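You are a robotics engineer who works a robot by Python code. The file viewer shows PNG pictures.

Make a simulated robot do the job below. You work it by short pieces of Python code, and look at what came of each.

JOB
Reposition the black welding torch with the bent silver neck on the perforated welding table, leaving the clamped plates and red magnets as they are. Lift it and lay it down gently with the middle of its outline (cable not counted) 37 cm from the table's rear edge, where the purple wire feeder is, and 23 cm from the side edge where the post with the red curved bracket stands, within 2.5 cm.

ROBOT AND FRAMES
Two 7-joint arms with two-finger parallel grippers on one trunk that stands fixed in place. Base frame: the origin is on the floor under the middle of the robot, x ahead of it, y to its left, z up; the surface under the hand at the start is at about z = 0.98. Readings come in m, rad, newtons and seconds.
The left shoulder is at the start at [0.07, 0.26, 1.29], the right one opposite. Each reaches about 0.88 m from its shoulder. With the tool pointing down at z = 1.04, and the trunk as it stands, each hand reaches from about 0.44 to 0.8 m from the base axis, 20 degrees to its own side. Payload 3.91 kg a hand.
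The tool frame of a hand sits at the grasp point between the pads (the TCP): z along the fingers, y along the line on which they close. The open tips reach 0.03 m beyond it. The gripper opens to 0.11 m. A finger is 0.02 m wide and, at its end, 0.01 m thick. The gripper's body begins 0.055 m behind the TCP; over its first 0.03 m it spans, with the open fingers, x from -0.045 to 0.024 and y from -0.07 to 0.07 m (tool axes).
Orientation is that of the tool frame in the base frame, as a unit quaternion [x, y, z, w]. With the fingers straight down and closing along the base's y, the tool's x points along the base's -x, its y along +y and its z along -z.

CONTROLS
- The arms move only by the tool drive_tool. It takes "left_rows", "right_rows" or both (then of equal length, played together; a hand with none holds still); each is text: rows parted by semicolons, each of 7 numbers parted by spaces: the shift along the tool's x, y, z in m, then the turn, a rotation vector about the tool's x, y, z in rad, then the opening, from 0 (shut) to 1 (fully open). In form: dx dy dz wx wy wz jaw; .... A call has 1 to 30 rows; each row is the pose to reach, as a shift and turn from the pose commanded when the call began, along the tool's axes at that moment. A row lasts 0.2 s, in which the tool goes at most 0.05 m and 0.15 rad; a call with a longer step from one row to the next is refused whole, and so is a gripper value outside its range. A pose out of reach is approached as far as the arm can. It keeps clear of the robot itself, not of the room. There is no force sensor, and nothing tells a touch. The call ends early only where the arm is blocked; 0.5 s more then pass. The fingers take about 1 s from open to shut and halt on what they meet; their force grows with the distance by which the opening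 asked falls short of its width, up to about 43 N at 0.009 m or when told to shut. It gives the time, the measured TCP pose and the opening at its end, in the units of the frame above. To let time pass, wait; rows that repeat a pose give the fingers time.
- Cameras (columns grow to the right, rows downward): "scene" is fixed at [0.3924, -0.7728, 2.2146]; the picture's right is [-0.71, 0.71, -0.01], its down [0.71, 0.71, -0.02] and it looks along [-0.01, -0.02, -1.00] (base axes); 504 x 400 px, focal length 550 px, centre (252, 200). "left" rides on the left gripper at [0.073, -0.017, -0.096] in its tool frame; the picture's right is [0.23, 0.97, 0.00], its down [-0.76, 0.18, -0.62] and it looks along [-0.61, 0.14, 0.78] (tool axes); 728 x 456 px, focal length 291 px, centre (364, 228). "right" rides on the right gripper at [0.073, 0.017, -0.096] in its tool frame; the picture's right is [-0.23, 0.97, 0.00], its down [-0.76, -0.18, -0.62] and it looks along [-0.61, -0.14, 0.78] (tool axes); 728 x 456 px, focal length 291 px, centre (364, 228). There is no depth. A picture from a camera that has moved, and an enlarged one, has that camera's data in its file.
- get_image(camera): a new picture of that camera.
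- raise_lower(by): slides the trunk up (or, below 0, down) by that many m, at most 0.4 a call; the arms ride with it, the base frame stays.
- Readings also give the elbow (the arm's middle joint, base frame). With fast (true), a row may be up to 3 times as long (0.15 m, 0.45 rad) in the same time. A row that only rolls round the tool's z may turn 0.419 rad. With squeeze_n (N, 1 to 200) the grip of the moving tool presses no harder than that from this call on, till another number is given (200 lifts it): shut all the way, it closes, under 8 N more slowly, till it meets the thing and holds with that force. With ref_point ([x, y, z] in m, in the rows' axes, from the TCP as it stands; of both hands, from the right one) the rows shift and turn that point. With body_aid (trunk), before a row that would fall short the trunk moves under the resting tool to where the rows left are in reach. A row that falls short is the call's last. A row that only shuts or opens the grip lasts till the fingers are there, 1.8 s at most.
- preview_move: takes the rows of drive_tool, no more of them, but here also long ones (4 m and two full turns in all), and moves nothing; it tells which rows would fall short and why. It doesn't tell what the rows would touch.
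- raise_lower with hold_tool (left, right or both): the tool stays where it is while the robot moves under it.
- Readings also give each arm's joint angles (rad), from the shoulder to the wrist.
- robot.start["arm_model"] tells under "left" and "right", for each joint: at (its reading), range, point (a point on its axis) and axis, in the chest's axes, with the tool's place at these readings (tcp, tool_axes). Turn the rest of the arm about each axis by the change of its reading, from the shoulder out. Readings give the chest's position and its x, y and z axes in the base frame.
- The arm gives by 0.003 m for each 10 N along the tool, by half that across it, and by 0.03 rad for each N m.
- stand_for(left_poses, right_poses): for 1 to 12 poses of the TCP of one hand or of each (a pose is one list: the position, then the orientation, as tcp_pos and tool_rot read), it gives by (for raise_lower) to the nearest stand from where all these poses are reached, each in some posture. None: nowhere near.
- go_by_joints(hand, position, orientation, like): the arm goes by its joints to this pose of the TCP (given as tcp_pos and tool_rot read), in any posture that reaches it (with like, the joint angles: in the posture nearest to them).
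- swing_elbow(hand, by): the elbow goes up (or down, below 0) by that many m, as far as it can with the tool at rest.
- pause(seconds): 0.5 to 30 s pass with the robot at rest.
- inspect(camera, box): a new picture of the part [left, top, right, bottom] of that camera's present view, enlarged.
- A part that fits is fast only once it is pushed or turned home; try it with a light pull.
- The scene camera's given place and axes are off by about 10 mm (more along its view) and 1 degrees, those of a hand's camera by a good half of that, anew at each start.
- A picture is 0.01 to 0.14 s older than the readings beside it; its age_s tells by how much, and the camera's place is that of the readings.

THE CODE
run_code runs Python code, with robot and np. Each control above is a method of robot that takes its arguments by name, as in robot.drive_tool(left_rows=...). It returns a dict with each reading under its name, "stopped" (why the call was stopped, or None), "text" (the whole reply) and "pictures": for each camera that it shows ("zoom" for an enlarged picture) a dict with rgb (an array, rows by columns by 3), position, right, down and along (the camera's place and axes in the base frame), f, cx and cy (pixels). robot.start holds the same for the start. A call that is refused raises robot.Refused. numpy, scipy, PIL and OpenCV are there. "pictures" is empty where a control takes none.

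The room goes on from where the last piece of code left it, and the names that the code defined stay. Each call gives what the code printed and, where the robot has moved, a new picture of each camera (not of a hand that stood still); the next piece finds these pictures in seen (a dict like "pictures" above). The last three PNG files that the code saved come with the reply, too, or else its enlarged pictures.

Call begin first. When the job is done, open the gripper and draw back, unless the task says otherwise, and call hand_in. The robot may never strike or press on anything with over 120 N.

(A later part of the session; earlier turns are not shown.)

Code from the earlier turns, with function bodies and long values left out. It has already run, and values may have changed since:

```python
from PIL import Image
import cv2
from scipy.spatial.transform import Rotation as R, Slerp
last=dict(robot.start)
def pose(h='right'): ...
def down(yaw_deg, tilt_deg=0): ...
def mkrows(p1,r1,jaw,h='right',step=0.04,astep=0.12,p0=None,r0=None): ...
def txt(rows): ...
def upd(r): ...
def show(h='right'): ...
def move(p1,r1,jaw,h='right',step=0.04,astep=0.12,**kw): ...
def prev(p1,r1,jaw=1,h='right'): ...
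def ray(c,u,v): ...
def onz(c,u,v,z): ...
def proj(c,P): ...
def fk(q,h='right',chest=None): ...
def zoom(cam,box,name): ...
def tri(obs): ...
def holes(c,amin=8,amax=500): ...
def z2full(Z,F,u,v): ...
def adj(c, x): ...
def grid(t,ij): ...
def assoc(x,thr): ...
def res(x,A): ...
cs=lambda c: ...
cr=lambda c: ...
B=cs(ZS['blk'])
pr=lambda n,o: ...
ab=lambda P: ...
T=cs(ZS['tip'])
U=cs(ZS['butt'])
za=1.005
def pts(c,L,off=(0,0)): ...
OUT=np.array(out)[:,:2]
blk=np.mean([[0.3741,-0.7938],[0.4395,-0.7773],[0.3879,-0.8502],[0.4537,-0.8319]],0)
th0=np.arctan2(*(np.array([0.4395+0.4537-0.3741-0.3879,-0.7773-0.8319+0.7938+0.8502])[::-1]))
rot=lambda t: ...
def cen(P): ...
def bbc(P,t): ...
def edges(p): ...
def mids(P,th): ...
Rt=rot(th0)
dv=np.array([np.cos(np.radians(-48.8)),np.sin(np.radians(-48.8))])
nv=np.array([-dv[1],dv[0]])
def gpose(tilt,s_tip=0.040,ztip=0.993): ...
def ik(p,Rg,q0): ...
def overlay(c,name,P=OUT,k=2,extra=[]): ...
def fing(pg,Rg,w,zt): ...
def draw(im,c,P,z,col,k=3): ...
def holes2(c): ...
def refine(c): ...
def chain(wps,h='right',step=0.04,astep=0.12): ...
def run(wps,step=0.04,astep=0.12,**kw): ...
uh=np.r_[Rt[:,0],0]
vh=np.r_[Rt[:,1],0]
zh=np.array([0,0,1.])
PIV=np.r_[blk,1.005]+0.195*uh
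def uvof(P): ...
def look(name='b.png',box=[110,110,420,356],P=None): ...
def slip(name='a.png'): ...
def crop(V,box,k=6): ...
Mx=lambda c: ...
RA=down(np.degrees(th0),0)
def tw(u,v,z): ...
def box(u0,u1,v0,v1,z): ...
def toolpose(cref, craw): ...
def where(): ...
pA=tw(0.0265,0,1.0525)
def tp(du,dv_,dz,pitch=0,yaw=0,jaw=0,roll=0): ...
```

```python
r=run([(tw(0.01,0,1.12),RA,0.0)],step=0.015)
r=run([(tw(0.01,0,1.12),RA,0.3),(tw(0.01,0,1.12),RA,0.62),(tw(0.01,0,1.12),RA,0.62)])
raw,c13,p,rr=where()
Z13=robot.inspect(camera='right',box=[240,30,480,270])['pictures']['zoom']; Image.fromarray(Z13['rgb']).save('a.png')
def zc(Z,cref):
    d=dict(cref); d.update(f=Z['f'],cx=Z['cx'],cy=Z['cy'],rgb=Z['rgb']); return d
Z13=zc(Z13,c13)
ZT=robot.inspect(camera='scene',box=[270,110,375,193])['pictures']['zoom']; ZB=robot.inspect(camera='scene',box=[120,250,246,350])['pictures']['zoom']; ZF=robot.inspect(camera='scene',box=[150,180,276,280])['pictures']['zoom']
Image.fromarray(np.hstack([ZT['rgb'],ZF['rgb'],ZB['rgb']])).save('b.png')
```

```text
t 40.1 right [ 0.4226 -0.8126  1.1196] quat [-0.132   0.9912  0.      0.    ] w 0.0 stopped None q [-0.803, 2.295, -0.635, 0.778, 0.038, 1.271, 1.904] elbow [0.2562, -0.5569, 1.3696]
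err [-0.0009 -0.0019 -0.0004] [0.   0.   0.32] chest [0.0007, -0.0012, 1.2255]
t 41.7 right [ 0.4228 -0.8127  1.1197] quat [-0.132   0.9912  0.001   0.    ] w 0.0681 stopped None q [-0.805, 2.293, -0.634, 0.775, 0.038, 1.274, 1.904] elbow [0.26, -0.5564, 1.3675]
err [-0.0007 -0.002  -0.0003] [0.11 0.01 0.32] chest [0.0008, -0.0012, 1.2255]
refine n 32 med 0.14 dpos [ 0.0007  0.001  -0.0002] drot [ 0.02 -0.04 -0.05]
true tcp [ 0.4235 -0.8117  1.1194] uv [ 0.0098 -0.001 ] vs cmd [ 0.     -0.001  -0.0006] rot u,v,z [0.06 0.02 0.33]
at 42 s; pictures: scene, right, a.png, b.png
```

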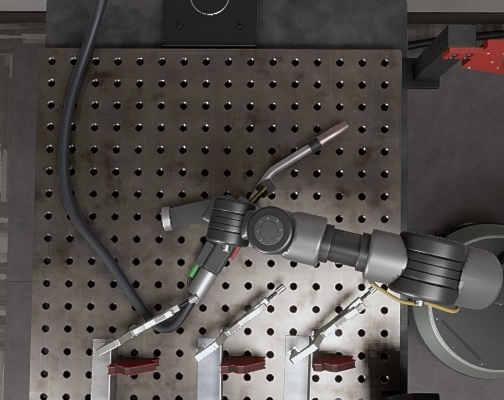

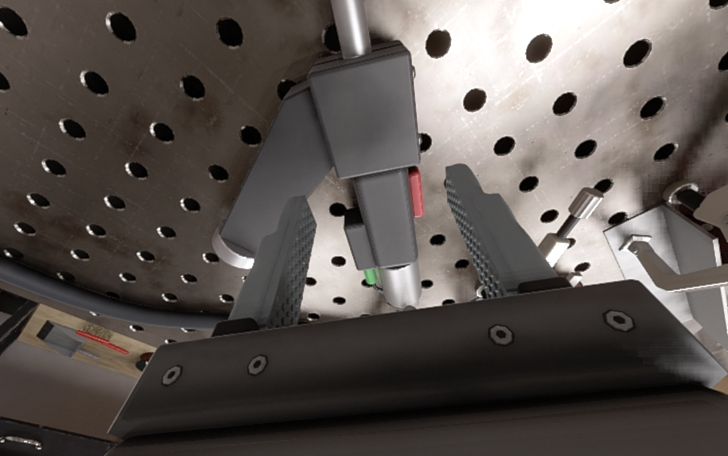

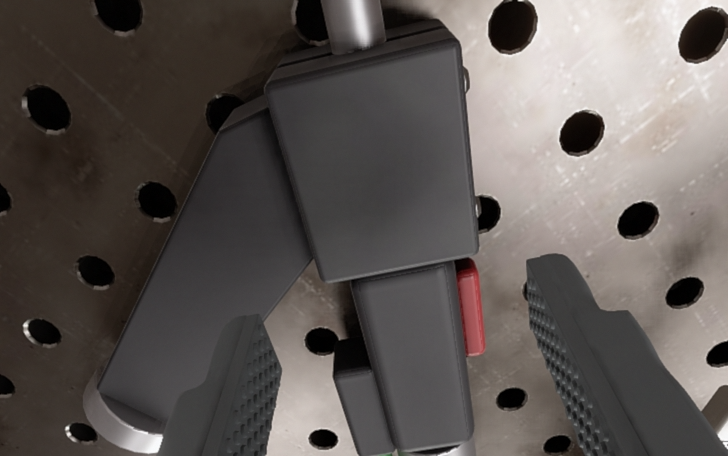

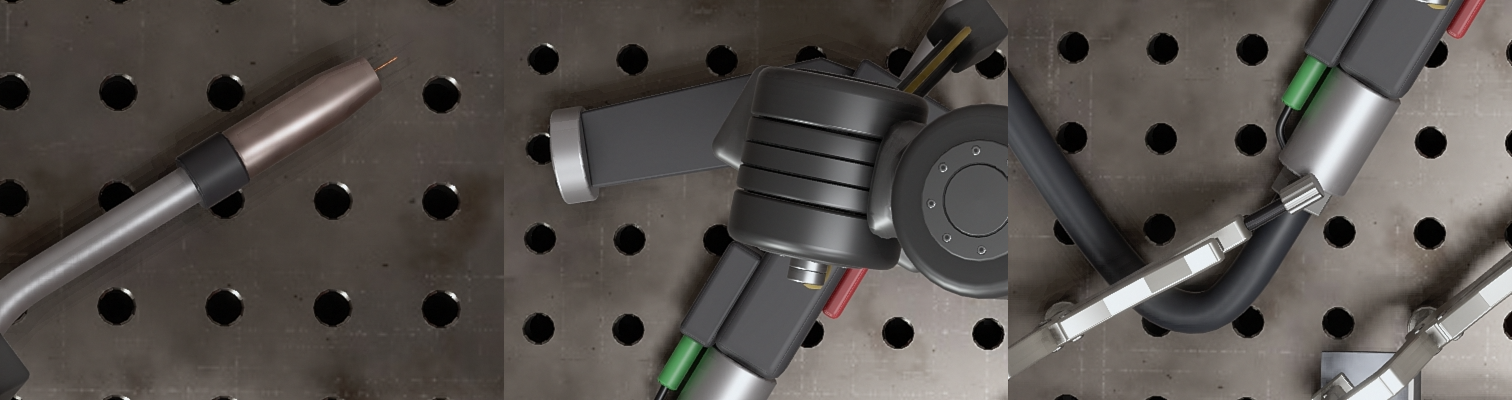

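```python
def intool(c,u,v,axis,val,p,rr):
    o_=rr.inv().apply(c['position']-p); d=rr.inv().apply(ray(c,u,v)); t=(val-o_[axis])/d[axis]; return (o_+t*d).round(4)
print('pad corners L',[intool(Z13,u,v,1,-0.0341,p,rr) for u,v in [(260,316),(281,371),(266,455)]])
print('pad corners R',[intool(Z13,u,v,1,0.0341,p,rr) for u,v in [(527,259),(527,316),(579,455)]])
print('R side',[intool(Z13,u,v,0,0.010,p,rr) for u,v in [(527,259),(562,255),(575,266),(597,310),(628,311),(680,380),(727,452)]])
print('blk',[uvof(onz(Z13,u,v,1.0305)) for u,v in [(266,84),(458,40),(479,253),(321,282)]])
print('bracket',[uvof(onz(Z13,u,v,1.023)) for u,v in [(269,107),(218,131),(98,388),(313,259),(264,315)]])
print('handle',[uvof(onz(Z13,u,v,1.021)) for u,v in [(352,282),(397,448),(455,262),(473,440)]], 'small',[uvof(onz(Z13,u,v,1.016)) for u,v in [(335,374),(368,368)]])
blk0=blk.copy(); OUT0=OUT.copy()
sh=np.mean([onz(cs(ZT),365,59,za)-onz(T,356,72,za),onz(cs(ZF),550-504,111,za)-onz(B,542-504,122,za),onz(cs(ZB),1400-1008,100,za)-onz(U,1392-1008,113,za)],0)[:2]; print(sh,sh@Rt)
blk=blk0+sh; OUT=OUT0+sh
q0=np.array(last['right_joint angles'])
for tilt in (0,5,8,11,14):
    pg,Rg=gpose(tilt,0.018+0.04*np.tan(np.radians(tilt)),0.989); print(tilt,pg.round(4),ik(pg,Rg,q0),ik(pg+[0,0,0.06],Rg,q0)[1])
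    print('   ',robot.preview_move(right_rows=txt(chain([(pg-Rg.apply([0,0,0.09]),Rg,0.56),(pg,Rg,0.56)])))['text'])
```

```text
pad corners L [array([ 0.0093, -0.0341,  0.0278]), array([-0.0085, -0.0341,  0.0267]), array([-0.0094, -0.0341, -0.0046])]
pad corners R [array([0.0127, 0.0341, 0.0237]), array([-0.0059,  0.0341,  0.0274]), array([-0.0105,  0.0341, -0.018 ])]
R side [array([0.01  , 0.0351, 0.0285]), array([0.01  , 0.0431, 0.0271]), array([0.01  , 0.0444, 0.0208]), array([0.01  , 0.0433, 0.0018]), array([ 0.01  ,  0.0486, -0.0005]), array([ 0.01  ,  0.0492, -0.0228]), array([ 0.01  ,  0.0486, -0.0395])]
blk [array([-0.042, -0.028]), array([-0.041,  0.03 ]), array([0.027, 0.029]), array([ 0.026, -0.03 ])]
bracket [array([-0.034, -0.031]), array([-0.031, -0.049]), array([ 0.06 , -0.143]), array([ 0.02 , -0.032]), array([ 0.039, -0.058])]
handle [array([ 0.033, -0.02 ]), array([ 0.129, -0.019]), array([0.033, 0.021]), array([0.131, 0.018])] small [array([ 0.08 , -0.039]), array([ 0.08 , -0.023])]
[-0.00747076 -0.00156068] [-0.00762119  0.00040683]
0 [ 0.4401 -0.868   1.019 ] (array([-1.13,  2.15, -0.37,  0.56,  0.01,  1.17,  2.71]), np.float64(0.0175), array([ 0.263, -0.583,  1.281])) 0.013
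    right hand would fall short: row 5, 6, 7, 8, 9, 10, 11 (row 5: joint 1 at its end (1 is at the shoulder); short by 0.007 m and 0.07 rad; no clear posture reaches the last pose from here; it does with the tool turned by [-0.297, -0.436, 0.0] rad about the base axes; with body_aid the robot looks for a place from which the rows are in reach)
5 [ 0.4409 -0.8685  1.0189] (array([-1.13,  2.14, -0.33,  0.56,  0.  ,  1.12,  2.7 ]), np.float64(0.0098), array([ 0.26 , -0.586,  1.279])) 0.0054
    right hand would fall short: row 8, 9, 10, 11 (row 8: joint 1 at its end (1 is at the shoulder); short by 0.008 m and 0.105 rad; no clear posture reaches the last pose from here; it does with the tool turned by [-0.297, -0.436, 0.0] rad about the base axes; with body_aid the robot looks for a place from which the rows are in reach)
8 [ 0.4413 -0.8688  1.0187] (array([-1.13,  2.13, -0.31,  0.56, -0.  ,  1.09,  2.69]), np.float64(0.0052), array([ 0.257, -0.587,  1.278])) 0.0008
    right hand would fall short: row 11 (row 11: joint 1 at its end (1 is at the shoulder); short by 0.029 m and 0.0 rad; another posture of the arm reaches the last pose; with body_aid the robot looks for a place from which the rows are in reach)
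11 [ 0.4418 -0.8691  1.0184] (array([-1.13,  2.12, -0.29,  0.56, -0.02,  1.06,  2.67]), np.float64(0.0006), array([ 0.255, -0.589,  1.276])) 0.0
    every row is in reach
14 [ 0.4424 -0.8695  1.0181] (array([-1.06,  2.11, -0.24,  0.64, -0.18,  0.96,  2.52]), np.float64(0.0), array([ 0.249, -0.59 ,  1.289])) 0.0
    every row is in reach
at 42 s; pictures: scene
```

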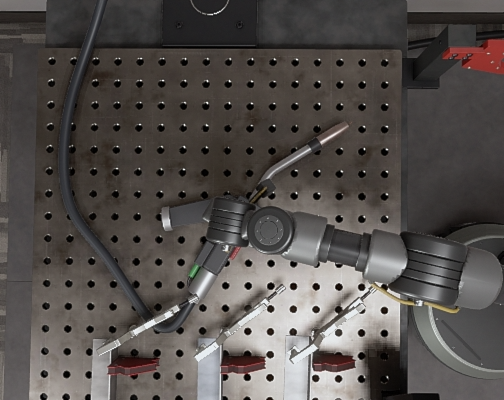

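```python
from scipy.optimize import linprog
def feas(pads,mu,loads,N=43):
    cols=[];side=[]
    for si,(P,nrm) in enumerate(pads):
        nrm=np.array(nrm,float); t1=np.array([0,0,1.]); t2=np.cross(nrm,t1)
        for p_ in P:
            for a in np.arange(16)*np.pi/8:
                f=nrm+mu*(np.cos(a)*t1+np.sin(a)*t2); cols.append(np.r_[f,np.cross(p_,f)]); side.append(si)
    A=np.array(cols).T; w=sum(np.r_[f,np.cross(p_,f)] for p_,f in loads)
    return linprog(np.zeros(A.shape[1]),A_eq=A,b_eq=-w,A_ub=np.ones((1,A.shape[1])),b_ub=[2*N],method='highs').status==0
def minmu(pads,loads):
    a,b=0.02,2
    for i in range(9):
        m=(a+b)/2
        if feas(pads,m,loads): b=m
        else: a=m
    return round(b,2)
def sn(s,n,z): return np.r_[np.array([0.026,-0.030])+s*dv+n*nv,z]
n3=np.r_[nv,0]
def Cg(s_lo,s_hi,z0): return [([sn(s_lo,0,z0),sn(s_hi,0,1.022)],-n3),([sn(s_lo,-.049,z0),sn(s_hi,-.049,1.022)],n3)]
def rect(us,vs,zs): return [np.array([u,v,z]) for u in us for v in vs for z in zs]
G={'C25':Cg(.034,.021,.997),'C12':Cg(.017,.011,.991),
 'A':[(rect([.018,.032],[-.0295],[1.026,1.03]),[0,1,0]),(rect([.018,.032],[.0295],[1.026,1.03]),[0,-1,0])],
 'ends':[(rect([-.034],[-.028,-.023],[.992,1.029]),[1,0,0]),(rect([.034],[-.028,-.023],[.992,1.029]),[-1,0,0])]}
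for com in [(0.035,-0.024),(0.02,-0.02),(0.045,-0.012),(0.01,-0.03)]:
    for cab in [(0,0,0),(2,-1,-2)]:
        L=[(np.r_[com,1.005],np.array([0,0,-15.])),(np.array([0.23,0,1.005]),np.array(cab,float))]
        print(com,cab,{k:minmu(g,L) for k,g in G.items()})
for yaw in (104.86,-75.14):
  for tl in (0,4):
    Re=down(yaw,tl if yaw>0 else -tl); pe=tw(0,-0.031,1.018); print(yaw,tl,pe.round(3),ik(pe,Re,q0+[0,0,0,0,0,0,-1.5 if yaw>0 else 1]))
    print('   ',robot.preview_move(right_rows=txt(chain([(pe-Re.apply([0,0,0.10]),Re,0.8),(pe,Re,0.8)])))['text'])
```

```text
(0.035, -0.024) (0, 0, 0) {'C25': 0.36, 'C12': 0.22, 'A': 0.26, 'ends': 0.17}
(0.035, -0.024) (2, -1, -2) {'C25': 0.33, 'C12': 0.23, 'A': 0.83, 'ends': 0.22}
(0.02, -0.02) (0, 0, 0) {'C25': 0.52, 'C12': 0.34, 'A': 0.22, 'ends': 0.18}
(0.02, -0.02) (2, -1, -2) {'C25': 0.48, 'C12': 0.36, 'A': 0.46, 'ends': 0.24}
(0.045, -0.012) (0, 0, 0) {'C25': 0.4, 'C12': 0.24, 'A': 0.48, 'ends': 0.21}
(0.045, -0.012) (2, -1, -2) {'C25': 0.38, 'C12': 0.29, 'A': 1.07, 'ends': 0.33}
(0.01, -0.03) (0, 0, 0) {'C25': 0.5, 'C12': 0.33, 'A': 0.36, 'ends': 0.18}
(0.01, -0.03) (2, -1, -2) {'C25': 0.46, 'C12': 0.33, 'A': 0.3, 'ends': 0.21}
104.86 0 [ 0.414 -0.845  1.018] (array([-1.13,  2.15, -0.41,  0.57,  0.1 ,  1.23,  0.36]), np.float64(0.0), array([ 0.259, -0.585,  1.281]))
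    every row is in reach
104.86 4 [ 0.414 -0.845  1.018] (array([-1.03,  2.19, -0.53,  0.73,  0.1 ,  1.08,  0.36]), np.float64(0.0), array([ 0.262, -0.578,  1.307]))
    every row is in reach
-75.14 0 [ 0.414 -0.845  1.018] (array([-1.13,  2.15, -0.18,  0.57, -0.51,  1.18,  2.98]), np.float64(0.0041), array([ 0.268, -0.58 ,  1.281]))
    right hand would fall short: row 17 (row 17: joint 1, 7 at its end (1 is at the shoulder); short by 0.012 m and 0.0 rad; another posture of the arm reaches the last pose; with body_aid the robot looks for a place from which the rows are in reach)
-75.14 4 [ 0.414 -0.845  1.018] (array([-1.09,  2.16, -0.19,  0.63, -0.53,  1.08,  2.98]), np.float64(0.0), array([ 0.267, -0.579,  1.291]))
    every row is in reach
at 42 s; pictures: scene
```

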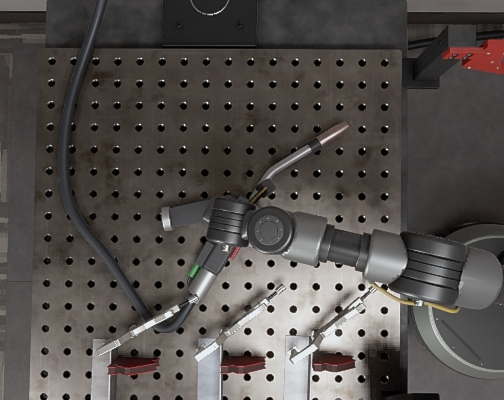

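```python
RE=down(np.degrees(th0)+90,2)
print(RE.as_matrix().round(3))
pE=tw(0.0,-0.0310,1.018)
pH=tw(0.0,-0.0345,1.018)
r=run([(pH-RE.apply([0,0,0.10]),RE,0.8)],astep=0.12)
r=run([(pH-RE.apply([0,0,0.055]),RE,0.8)],step=0.012)
raw,c14,p,rr=where()
def fbox(p,Rg,w,z_,th=0.010): return [(np.array([p+Rg.apply([a,s*(w/2+b),z_]) for a,b in [(-.0095,0),(.0095,0),(.0095,th),(-.0095,th)]]),(255,0,255)) for s in (-1,1)]
overlay(c14,'a.png',P=OUT,extra=fbox(pH,RE,0.088,-0.005,0.015)+[(box(-.034,.034,-.0295,.0295,1.0305),(255,255,0))])
```

```text
[[ 0.256 -0.967  0.009]
 [-0.966 -0.256 -0.034]
 [ 0.035 -0.    -0.999]]
t 44.9 right [ 0.4148 -0.8464  1.1183] quat [ 0.7943 -0.6073  0.013   0.01  ] w 0.0879 stopped None q [-0.997, 2.135, -0.574, 0.372, 0.531, 1.443, 0.731] elbow [0.2385, -0.5848, 1.3009]
err [ 0.0005 -0.0016  0.0004] [0.11 0.04 0.35] chest [0.0011, -0.0016, 1.2228]
t 46.2 right [ 0.414  -0.8476  1.0733] quat [ 0.793 -0.609  0.013  0.01 ] w 0.0879 stopped None q [-1.042, 2.142, -0.597, 0.48, 0.503, 1.306, 0.7] elbow [0.2463, -0.5877, 1.2958]
err [-0.0007 -0.0012  0.0003] [0.12 0.03 0.1 ] chest [0.0009, -0.0008, 1.2255]
refine n 19 med 0.25 dpos [0.0013 0.001  0.0003] drot [ 0.06 -0.04 -0.08]
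true tcp [ 0.4154 -0.8467  1.0736] uv [ 0.0006 -0.0331] vs cmd [ 0.0008 -0.0003  0.0006] rot u,v,z [ 0.05 -0.06  0.14]
at 46 s; pictures: scene, right, a.png
```

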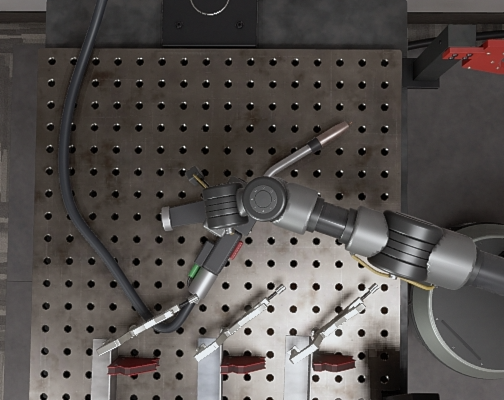

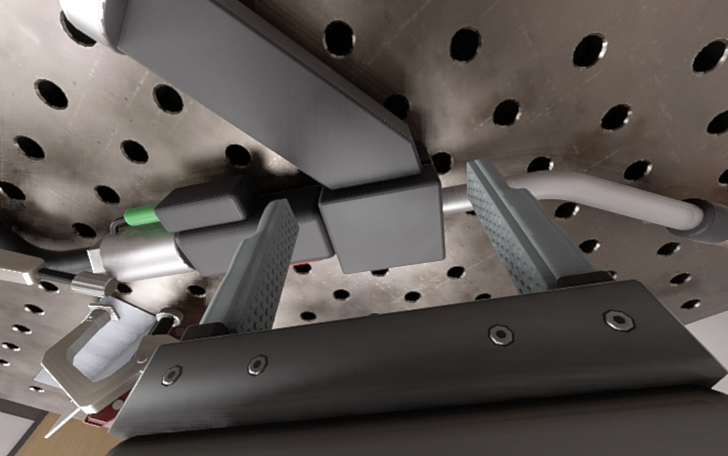

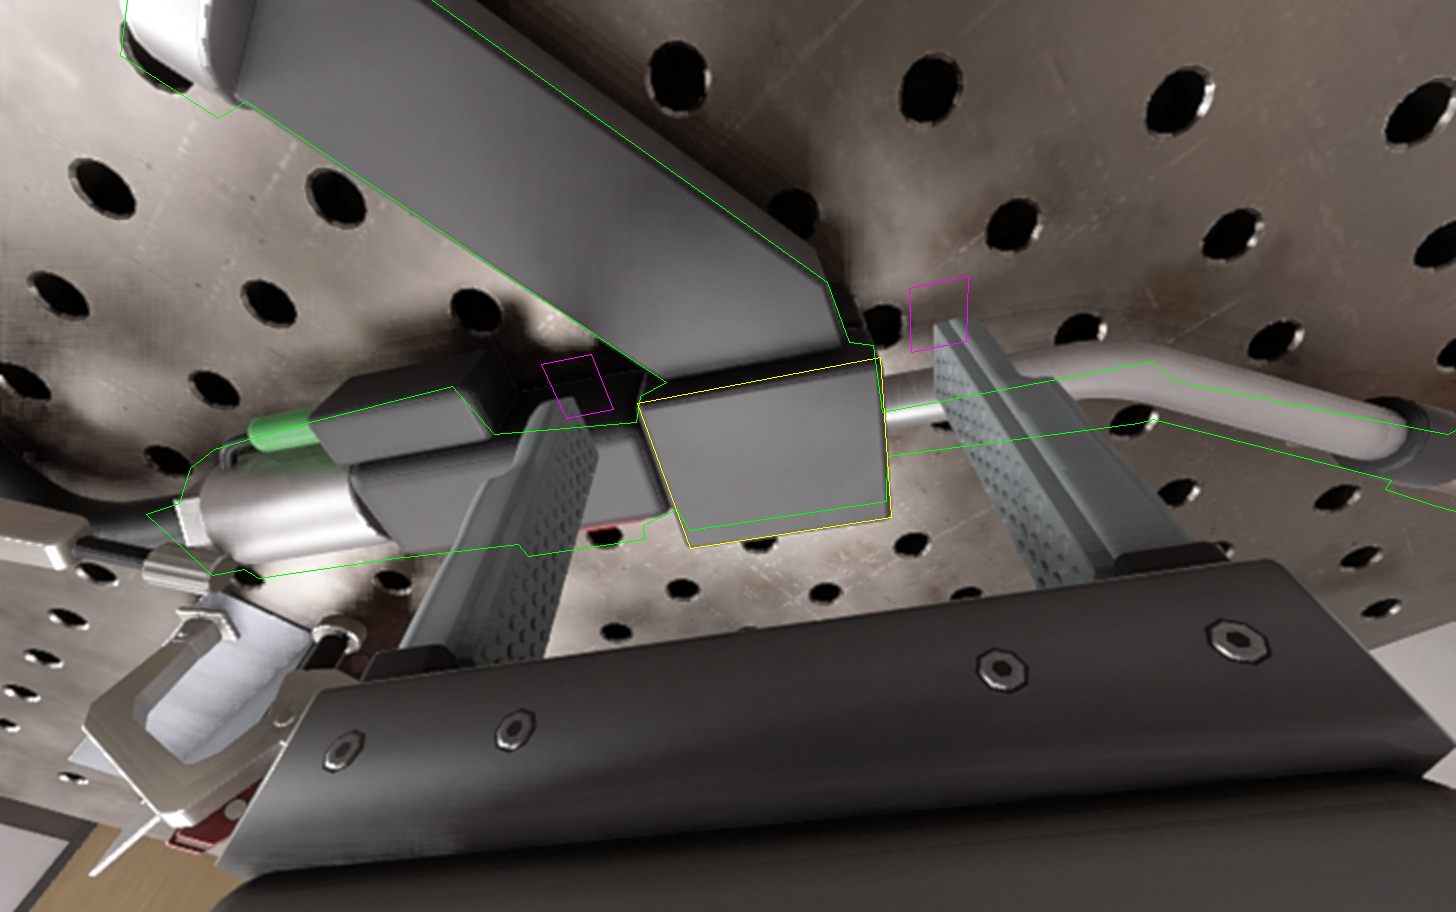

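```python
r=run([(pH-RE.apply([0,0,0.025]),RE,0.8)],step=0.008)
_=where()
r=run([(pH,RE,0.8)],step=0.007)
raw,c15,p,rr=where()
Z15=zc(zoom('right',[230,150,510,326],'a.png'),c15)
Z15b=zc(zoom('right',[0,240,180,353],'b.png'),c15)
```

```text
t 47.3 right [ 0.4137 -0.8479  1.0427] quat [ 0.793 -0.609  0.013  0.01 ] w 0.0879 stopped None q [-1.091, 2.142, -0.565, 0.524, 0.442, 1.239, 0.642] elbow [0.2496, -0.5848, 1.2832]
err [-0.0013 -0.0005 -0.0003] [0.12 0.03 0.1 ] chest [-0.0001, -0.0001, 1.2237]
refine n 13 med 0.53 dpos [0.001  0.0019 0.0004] drot [ 0.13  0.1  -0.11]
true tcp [ 0.4145 -0.8463  1.0429] uv [-0.0002 -0.0325] vs cmd [-0.0005  0.0011 -0.0001] rot u,v,z [-0.01  0.04  0.24]
t 48.4 right [ 0.4135 -0.8494  1.0167] quat [ 0.793 -0.609  0.013  0.01 ] w 0.0879 stopped None q [-1.164, 2.129, -0.485, 0.52, 0.358, 1.211, 0.572] elbow [0.2529, -0.5878, 1.2702]
err [-0.0017 -0.0012 -0.0013] [0.12 0.03 0.1 ] chest [-0.0, -0.0006, 1.2235]
refine n 9 med 0.48 dpos [0.0009 0.003  0.0002] drot [ 0.09  0.19 -0.09]
true tcp [ 0.414  -0.8466  1.0168] uv [-0.0007 -0.0327] vs cmd [-0.0011  0.0016 -0.0012] rot u,v,z [0.06 0.12 0.28]
at 48 s; pictures: scene, right, a.png, b.png
```

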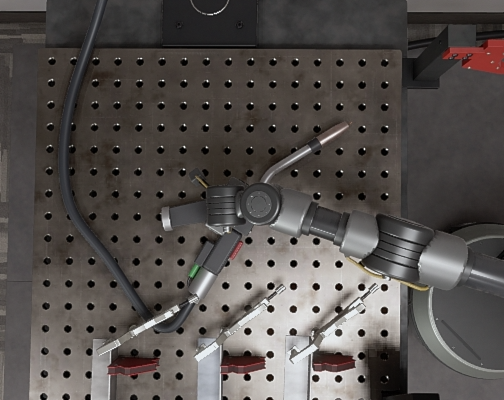

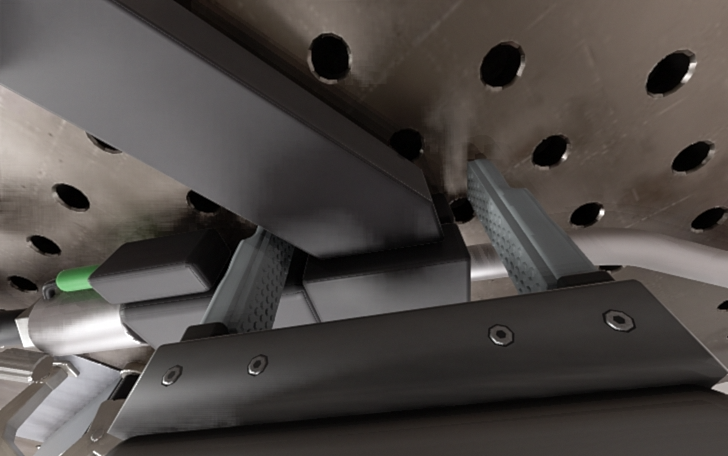

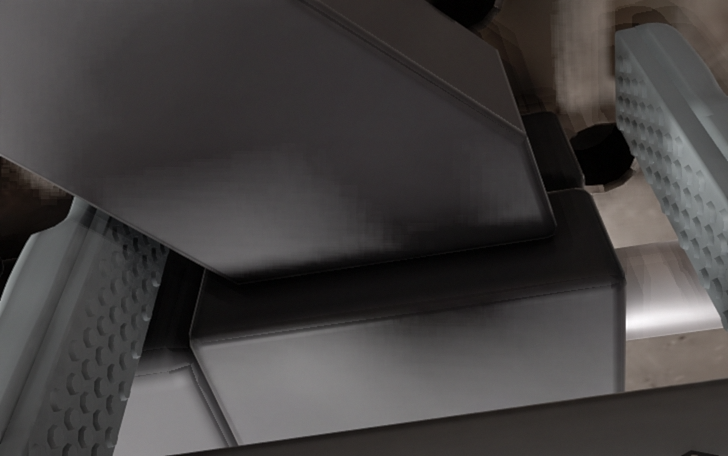

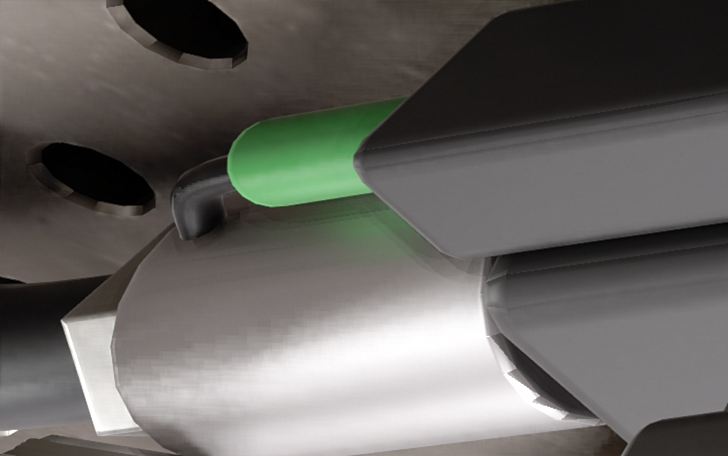

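```python
tcpuv=(p[:2]-blk)@Rt
for n_,(u,v,z_) in dict(top_rear=(191,342,1.0305),top_front=(625,284,1.0305),seam_front=(586,190,1.005),br_inner=(238,283,1.023),br_front=(555,235,1.023),knee=(524,137,1.023),handle=(188,366,1.022)).items():
    P_=onz(Z15,u,v,z_); print(n_,((P_[:2]-blk)@Rt).round(4),'tool',rr.inv().apply(P_-p).round(4))
print('pad L far edge',[intool(Z15,u,v,1,-0.044,p,rr) for u,v in [(168,250),(115,455)]])
print('pad R',[intool(Z15,u,v,1,0.044,p,rr) for u,v in [(616,33),(616,125),(722,325)]])
```

```text
top_rear [ 0.0352 -0.0271] tool [-0.0049 -0.0359 -0.014 ]
top_front [-0.0339 -0.025 ] tool [-0.0073  0.0332 -0.0139]
seam_front [-0.0344 -0.0245] tool [-0.0088  0.0336  0.0116]
br_inner [ 0.0268 -0.0315] tool [-0.0008 -0.0274 -0.0063]
br_front [-0.0252 -0.0306] tool [-0.002   0.0246 -0.0062]
knee [-0.0219 -0.0498] tool [ 0.0172  0.0213 -0.0056]
handle [ 0.0423 -0.013 ] tool [-0.0193 -0.043  -0.006 ]
pad L far edge [array([-0.0039, -0.044 ,  0.0095]), array([-0.0047, -0.044 , -0.0337])]
pad R [array([0.0116, 0.044 , 0.0294]), array([-0.0087,  0.044 ,  0.0297]), array([-0.0088,  0.044 , -0.0232])]
at 48 s; pictures: none, as the robot has not moved
```

```python
pE=tw(0.0008,-0.0305,1.0185)
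r=run([(pE,RE,0.8),(pE,RE,0.74),(pE,RE,0.70),(pE,RE,0.70)],step=0.002)
raw,c16,p,rr=where(); Z16=zoom('right',[230,150,510,326],'c.png')
r=run([(pE,RE,0.66),(pE,RE,0.62),(pE,RE,0.58),(pE,RE,0.52),(pE,RE,0.0),(pE,RE,0.0)])
V7raw,cE,pE_true,rE_true=where(); Z17=zoom('right',[230,150,510,326],'a.png'); look(P=OUT)
```

```text
t 50.1 right [ 0.4152 -0.8472  1.0172] quat [ 0.7916 -0.6107  0.015   0.009 ] w 0.077 stopped None q [-1.133, 2.145, -0.522, 0.565, 0.368, 1.182, 0.588] elbow [0.2581, -0.5841, 1.28]
err [ 0.0003 -0.0031 -0.0013] [ 0.07 -0.22 -0.15] chest [-0.0, -0.0006, 1.2235]
refine n 7 med 0.15 dpos [0.001  0.0026 0.0005] drot [ 0.02 -0.05 -0.04]
true tcp [ 0.4163 -0.8446  1.0177] uv [ 0.002  -0.0313] vs cmd [ 0.0013 -0.0005 -0.0008] rot u,v,z [-0.02 -0.29 -0.15]
t 51.8 right [ 0.415  -0.8481  1.0185] quat [ 0.793 -0.609  0.011  0.009] w 0.072 stopped None q [-1.134, 2.143, -0.52, 0.564, 0.368, 1.19, 0.583] elbow [0.2553, -0.5839, 1.2776]
err [ 0.0001 -0.004   0.    ] [0.35 0.14 0.1 ] chest [-0.0, -0.001, 1.2235]
refine n 8 med 0.33 dpos [ 0.0015  0.0025 -0.0008] drot [-0.   -0.   -0.01]
true tcp [ 0.4165 -0.8456  1.0177] uv [ 0.002  -0.0323] vs cmd [ 0.0016 -0.0015 -0.0008] rot u,v,z [0.37 0.04 0.11]
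at 52 s; pictures: scene, right, c.png, a.png, b.png
```

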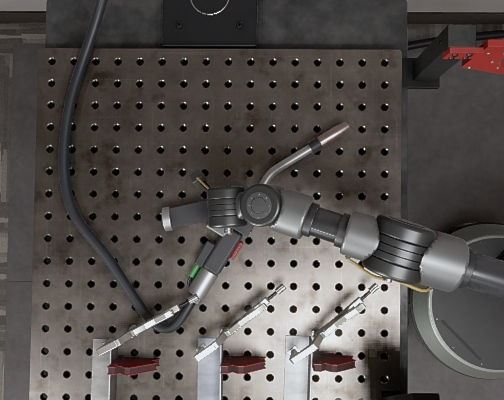

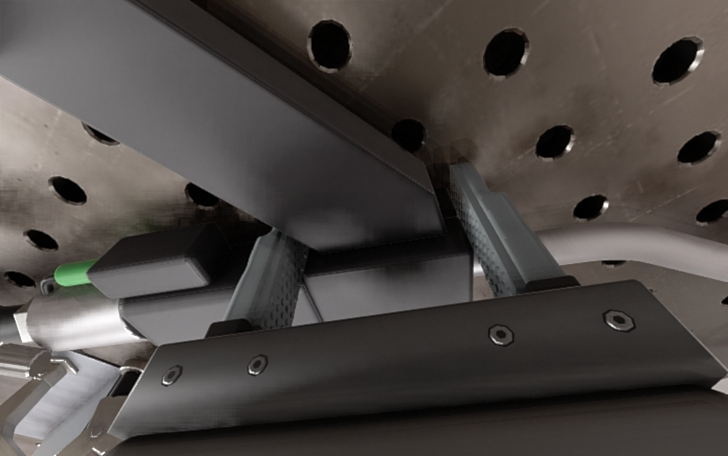

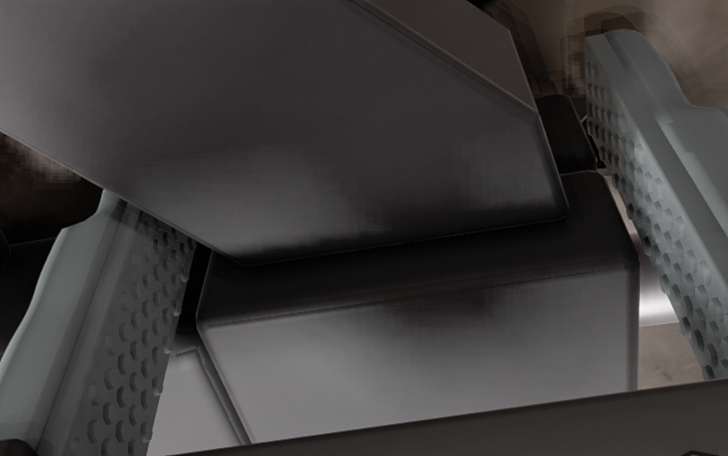

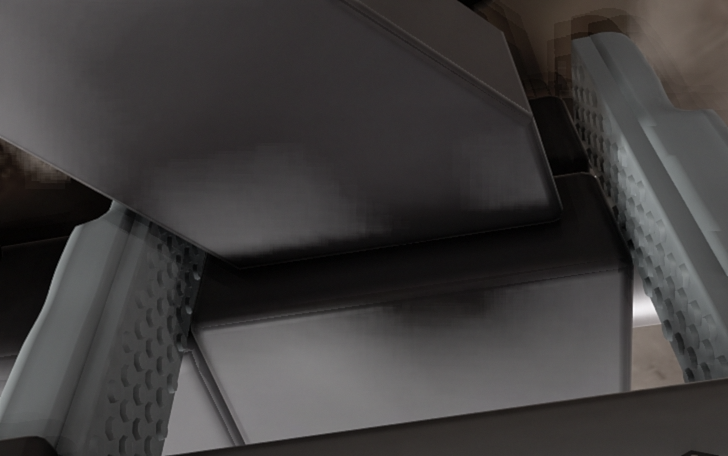

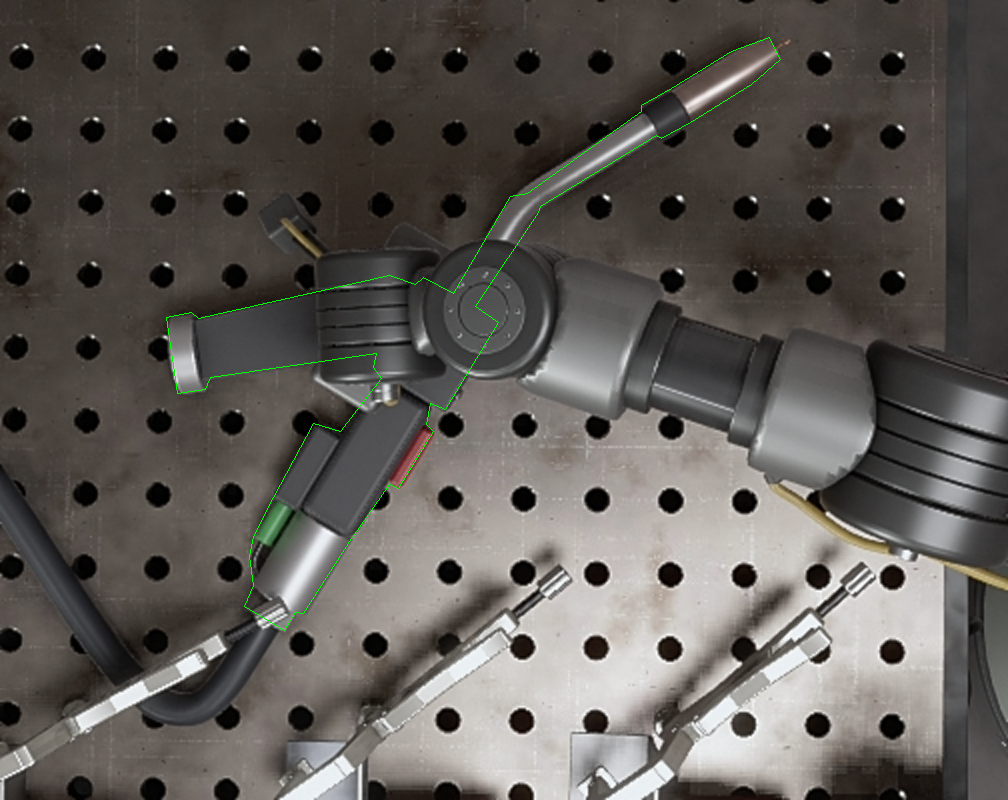

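```python
Z17c=zc(Z17,cE)
print('front: block silhouette on pad plane',[intool(Z17c,u,v,1,0.036,pE_true,rE_true) for u,v in [(572,105),(598,180),(632,262)]],'pad far edge',[intool(Z17c,u,v,1,0.036,pE_true,rE_true) for u,v in [(636,275),(690,380)]],'near',[intool(Z17c,u,v,1,0.036,pE_true,rE_true) for u,v in [(572,38),(700,300)]])
PIV=tw(0.205,0,1.005)
def tp(du,dv_,dz,pitch=0,yaw=0,jaw=0,roll=0):
    Q=R.from_rotvec(zh*np.radians(yaw))*R.from_rotvec(vh*np.radians(pitch))*R.from_rotvec(uh*np.radians(roll))
    return (PIV+Q.apply(pE-PIV)+du*uh+dv_*vh+dz*zh, Q*RE, jaw)
r=run([tp(0,0.001,0.001,0.5),tp(0,0.002,0.002,1.0),tp(-0.001,0.003,0.003,1.4),tp(-0.001,0.003,0.0045,1.7)])
_,_,p,rr=where(); print('moved',(p-pE_true).round(4)); V8=slip(); look()
```

```text
front: block silhouette on pad plane [array([-0.0008,  0.036 ,  0.023 ]), array([-0.0049,  0.036 ,  0.0054]), array([-0.006 ,  0.036 , -0.0136])] pad far edge [array([-0.0068,  0.036 , -0.0156]), array([-0.0038,  0.036 , -0.0371])] near [array([0.014 , 0.036 , 0.0206]), array([ 0.0112,  0.036 , -0.0378])]
t 53.1 right [ 0.4155 -0.8453  1.024 ] quat [ 0.7938 -0.6078  0.002   0.021 ] w 0.0721 stopped None q [-1.114, 2.168, -0.562, 0.585, 0.368, 1.194, 0.59] elbow [0.2619, -0.5817, 1.2856]
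err [ 0.0018 -0.0039 -0.0051] [0.32 0.16 0.22] chest [0.0011, -0.003, 1.2244]
refine n 11 med 0.55 dpos [0.0009 0.0029 0.0003] drot [0.08 0.07 0.  ]
true tcp [ 0.4163 -0.8425  1.0242] uv [ 0.0025 -0.0293] vs cmd [ 0.0026 -0.0012 -0.0048] rot u,v,z [0.29 0.14 0.26]
moved [-0.0002  0.0031  0.0065]
at 53 s; pictures: scene, right, a.png, b.png
```

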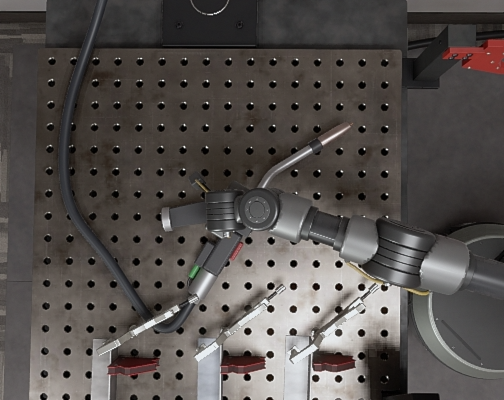

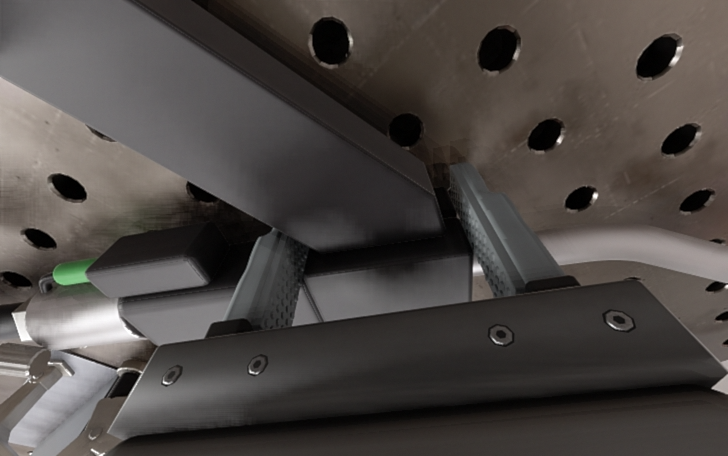

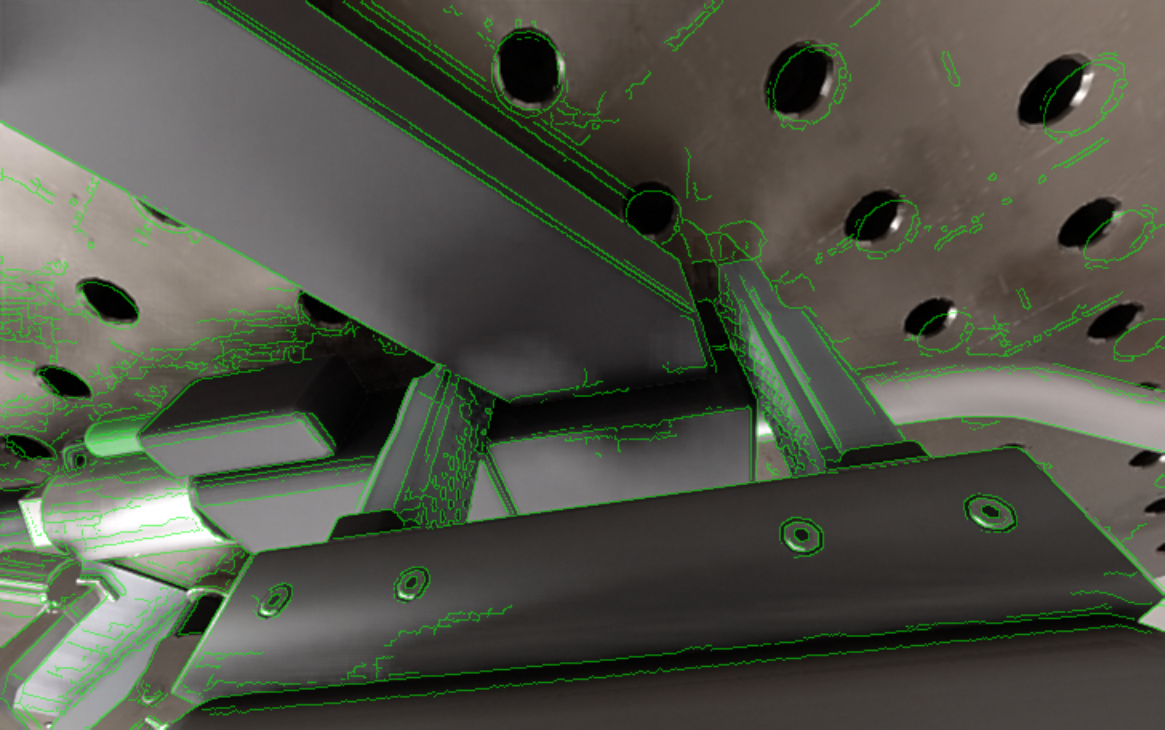

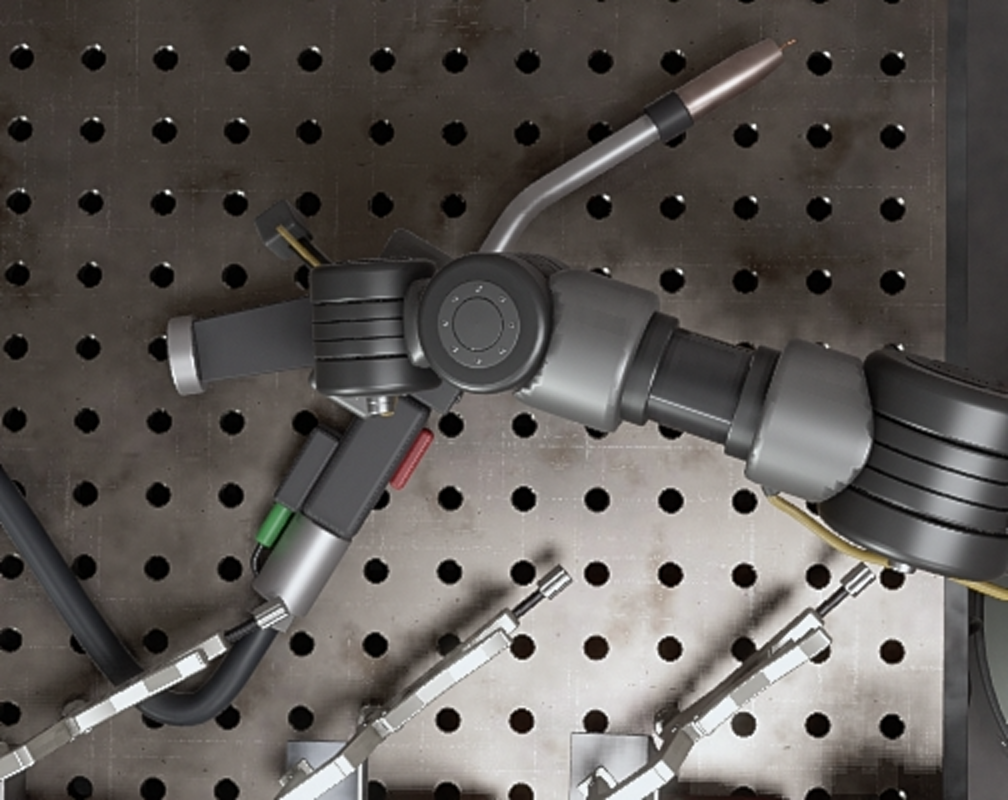

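```python
def feat_shift(V,ref=None):
    ref=V7raw if ref is None else ref; out=[]
    g0=cv2.cvtColor(ref['rgb'],cv2.COLOR_RGB2GRAY); g1=cv2.cvtColor(V['rgb'],cv2.COLOR_RGB2GRAY)
    for (u,v,h) in [(440,232,10),(432,192,8),(205,282,12),(122,300,10),(305,278,9)]:
        t=g0[v-h:v+h,u-h:u+h]; m=cv2.matchTemplate(g1[v-h-12:v+h+12,u-h-12:u+h+12],t,cv2.TM_CCOEFF_NORMED); j,i=np.unravel_index(m.argmax(),m.shape); out.append((int(i-12),int(j-12),round(float(m.max()),2)))
    return out
def chk():
    raw,c,p,rr=where(); d=p-pE_true; print('moved uvz',np.r_[d[:2]@Rt,d[2]].round(4),'feat',feat_shift(raw),'w',last['right_width']); return p,rr
r=run([tp(-0.012,0.006,0.0045,1.7)],step=0.002); chk()
if last['right_width']>0.070:
    r=run([tp(-0.024,0.016,0.0045,1.7)],step=0.003); chk()
V8=slip(); look()
```

```text
t 54.5 right [ 0.4038 -0.8462  1.0262] quat [ 0.7942 -0.6071  0.001   0.025 ] w 0.072 stopped None q [-1.047, 2.183, -0.653, 0.667, 0.394, 1.147, 0.585] elbow [0.2567, -0.5791, 1.3007]
err [ 0.0015 -0.0049 -0.0029] [0.03 0.53 0.31] chest [0.0016, -0.0031, 1.2244]
refine n 9 med 0.26 dpos [ 0.0004  0.0025 -0.0001] drot [-0.03 -0.05 -0.  ]
true tcp [ 0.4043 -0.8436  1.0262] uv [-0.0093 -0.0273] vs cmd [ 0.0021 -0.0024 -0.0029] rot u,v,z [0.19 0.46 0.28]
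moved uvz [-0.0113  0.005   0.0084] feat [(0, 1, 0.98), (0, 1, 0.98), (-1, -1, 0.99), (-1, -1, 0.98), (0, 0, 0.99)] w 0.072
t 56.2 right [ 0.3887 -0.8384  1.0255] quat [ 0.7942 -0.6071  0.001   0.025 ] w 0.072 stopped None q [-0.972, 2.218, -0.754, 0.796, 0.415, 1.068, 0.581] elbow [0.2539, -0.5752, 1.3231]
err [ 0.0006 -0.0037 -0.0036] [0.03 0.53 0.31] chest [0.002, -0.0026, 1.2253]
refine n 9 med 0.28 dpos [ 0.0012  0.0022 -0.0001] drot [0.07 0.02 0.01]
true tcp [ 0.3898 -0.8363  1.0253] uv [-0.0214 -0.0165] vs cmd [ 0.0018 -0.0016 -0.0038] rot u,v,z [0.11 0.55 0.32]
moved uvz [-0.0234  0.0158  0.0076] feat [(0, 1, 0.98), (1, 3, 0.9), (-1, -1, 1.0), (-1, -2, 0.98), (0, 0, 0.99)] w 0.072
at 56 s; pictures: scene, right, a.png, b.png
```

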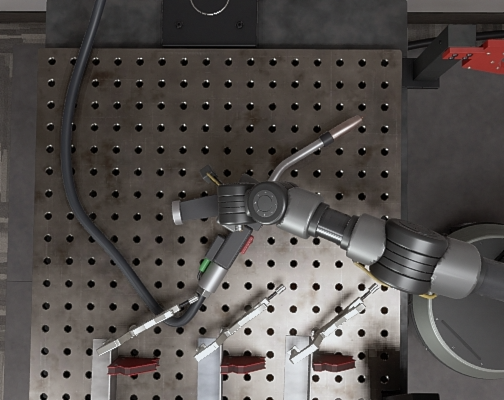

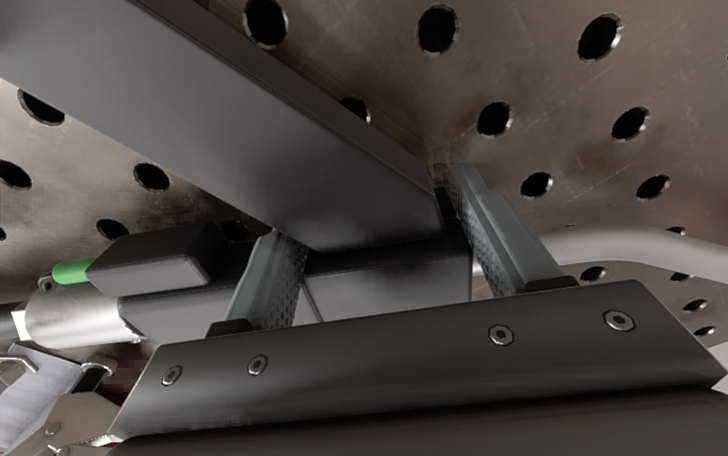

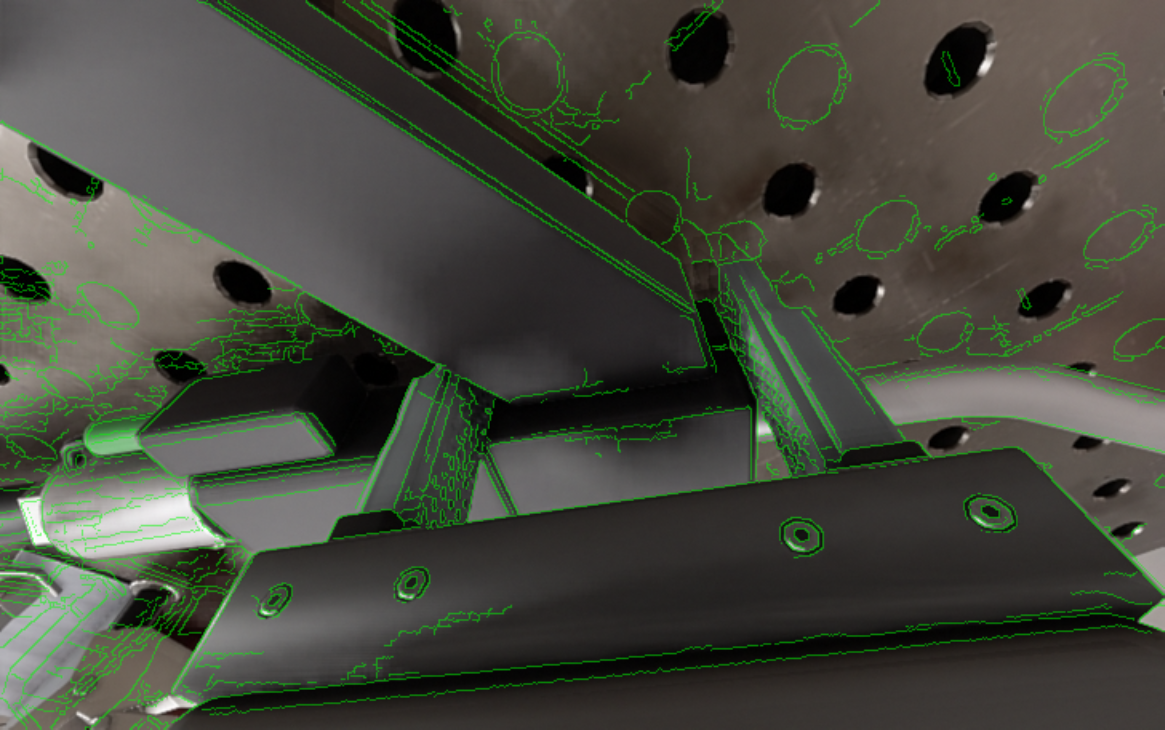

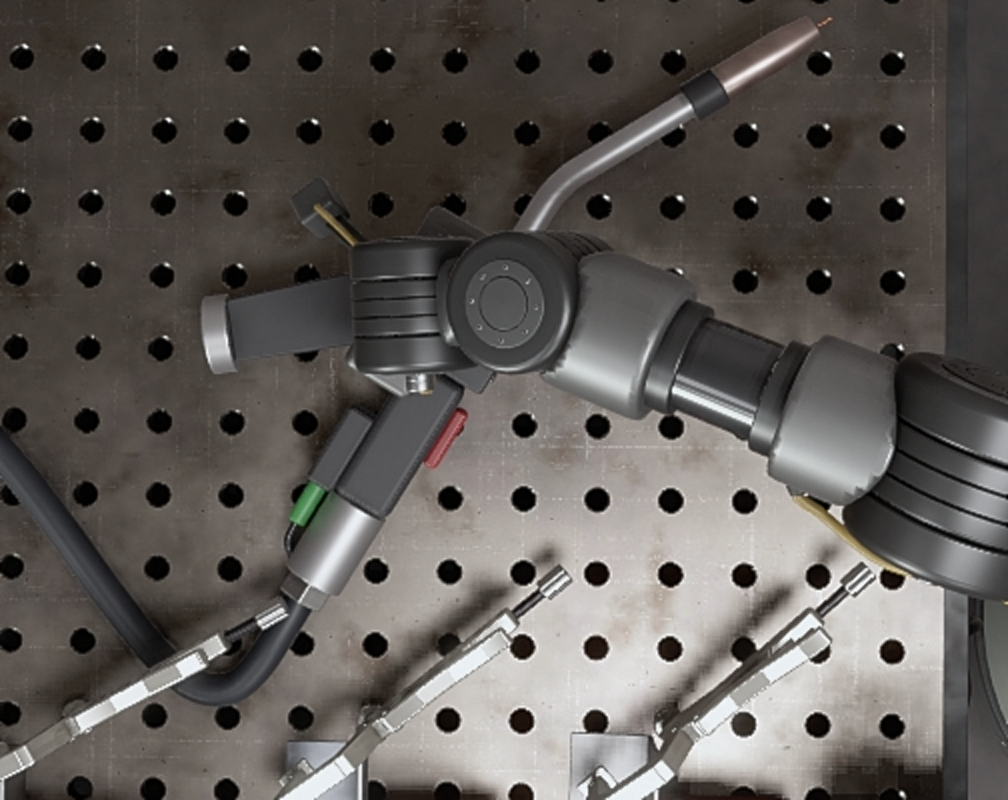

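```python
r=run([tp(-0.05,0.034,0.008,1.7)],step=0.004); chk()
if last['right_width']>0.070:
    r=run([tp(-0.08,0.05,0.010,1.7)],step=0.004); chk()
V8=slip(); look(box=[90,70,440,348])
```

```text
t 58.3 right [ 0.3589 -0.8278  1.0304] quat [ 0.795 -0.606 -0.002  0.029] w 0.072 stopped None q [-0.867, 2.276, -0.906, 0.997, 0.44, 0.955, 0.541] elbow [0.2546, -0.5679, 1.3527]
err [ 0.0005 -0.0038 -0.0022] [-0.12  1.09  0.46] chest [0.0019, -0.0024, 1.2253]
refine n 9 med 0.18 dpos [ 0.0003  0.0016 -0.0009] drot [0.01 0.04 0.15]
true tcp [ 0.3591 -0.8263  1.0295] uv [-0.0486  0.0011] vs cmd [ 0.0007 -0.0023 -0.0031] rot u,v,z [0.18 1.21 0.36]
moved uvz [-0.0506  0.0334  0.0117] feat [(-1, -2, 0.93), (1, 3, 0.91), (-1, -1, 0.99), (-1, -2, 0.95), (0, 0, 0.99)] w 0.072
t 60.5 right [ 0.3262 -0.8204  1.0313] quat [ 0.7963 -0.6042 -0.003   0.03  ] w 0.072 stopped None q [-0.799, 2.307, -1.012, 1.138, 0.456, 0.871, 0.482] elbow [0.2512, -0.5583, 1.3739]
err [ 0.0009 -0.0042 -0.0033] [-0.14  1.25  0.71] chest [0.0019, -0.0026, 1.2252]
refine n 10 med 0.18 dpos [0.0005 0.0016 0.0009] drot [ 0.03  0.05 -0.1 ]
true tcp [ 0.3266 -0.8189  1.0321] uv [-0.0781  0.0165] vs cmd [ 0.0014 -0.0027 -0.0024] rot u,v,z [0.15 1.24 0.82]
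moved uvz [-0.0801  0.0488  0.0144] feat [(-1, -1, 0.92), (1, 3, 0.93), (-1, -1, 0.98), (-1, -2, 0.92), (0, 0, 0.98)] w 0.072
at 60 s; pictures: scene, right, a.png, b.png
```

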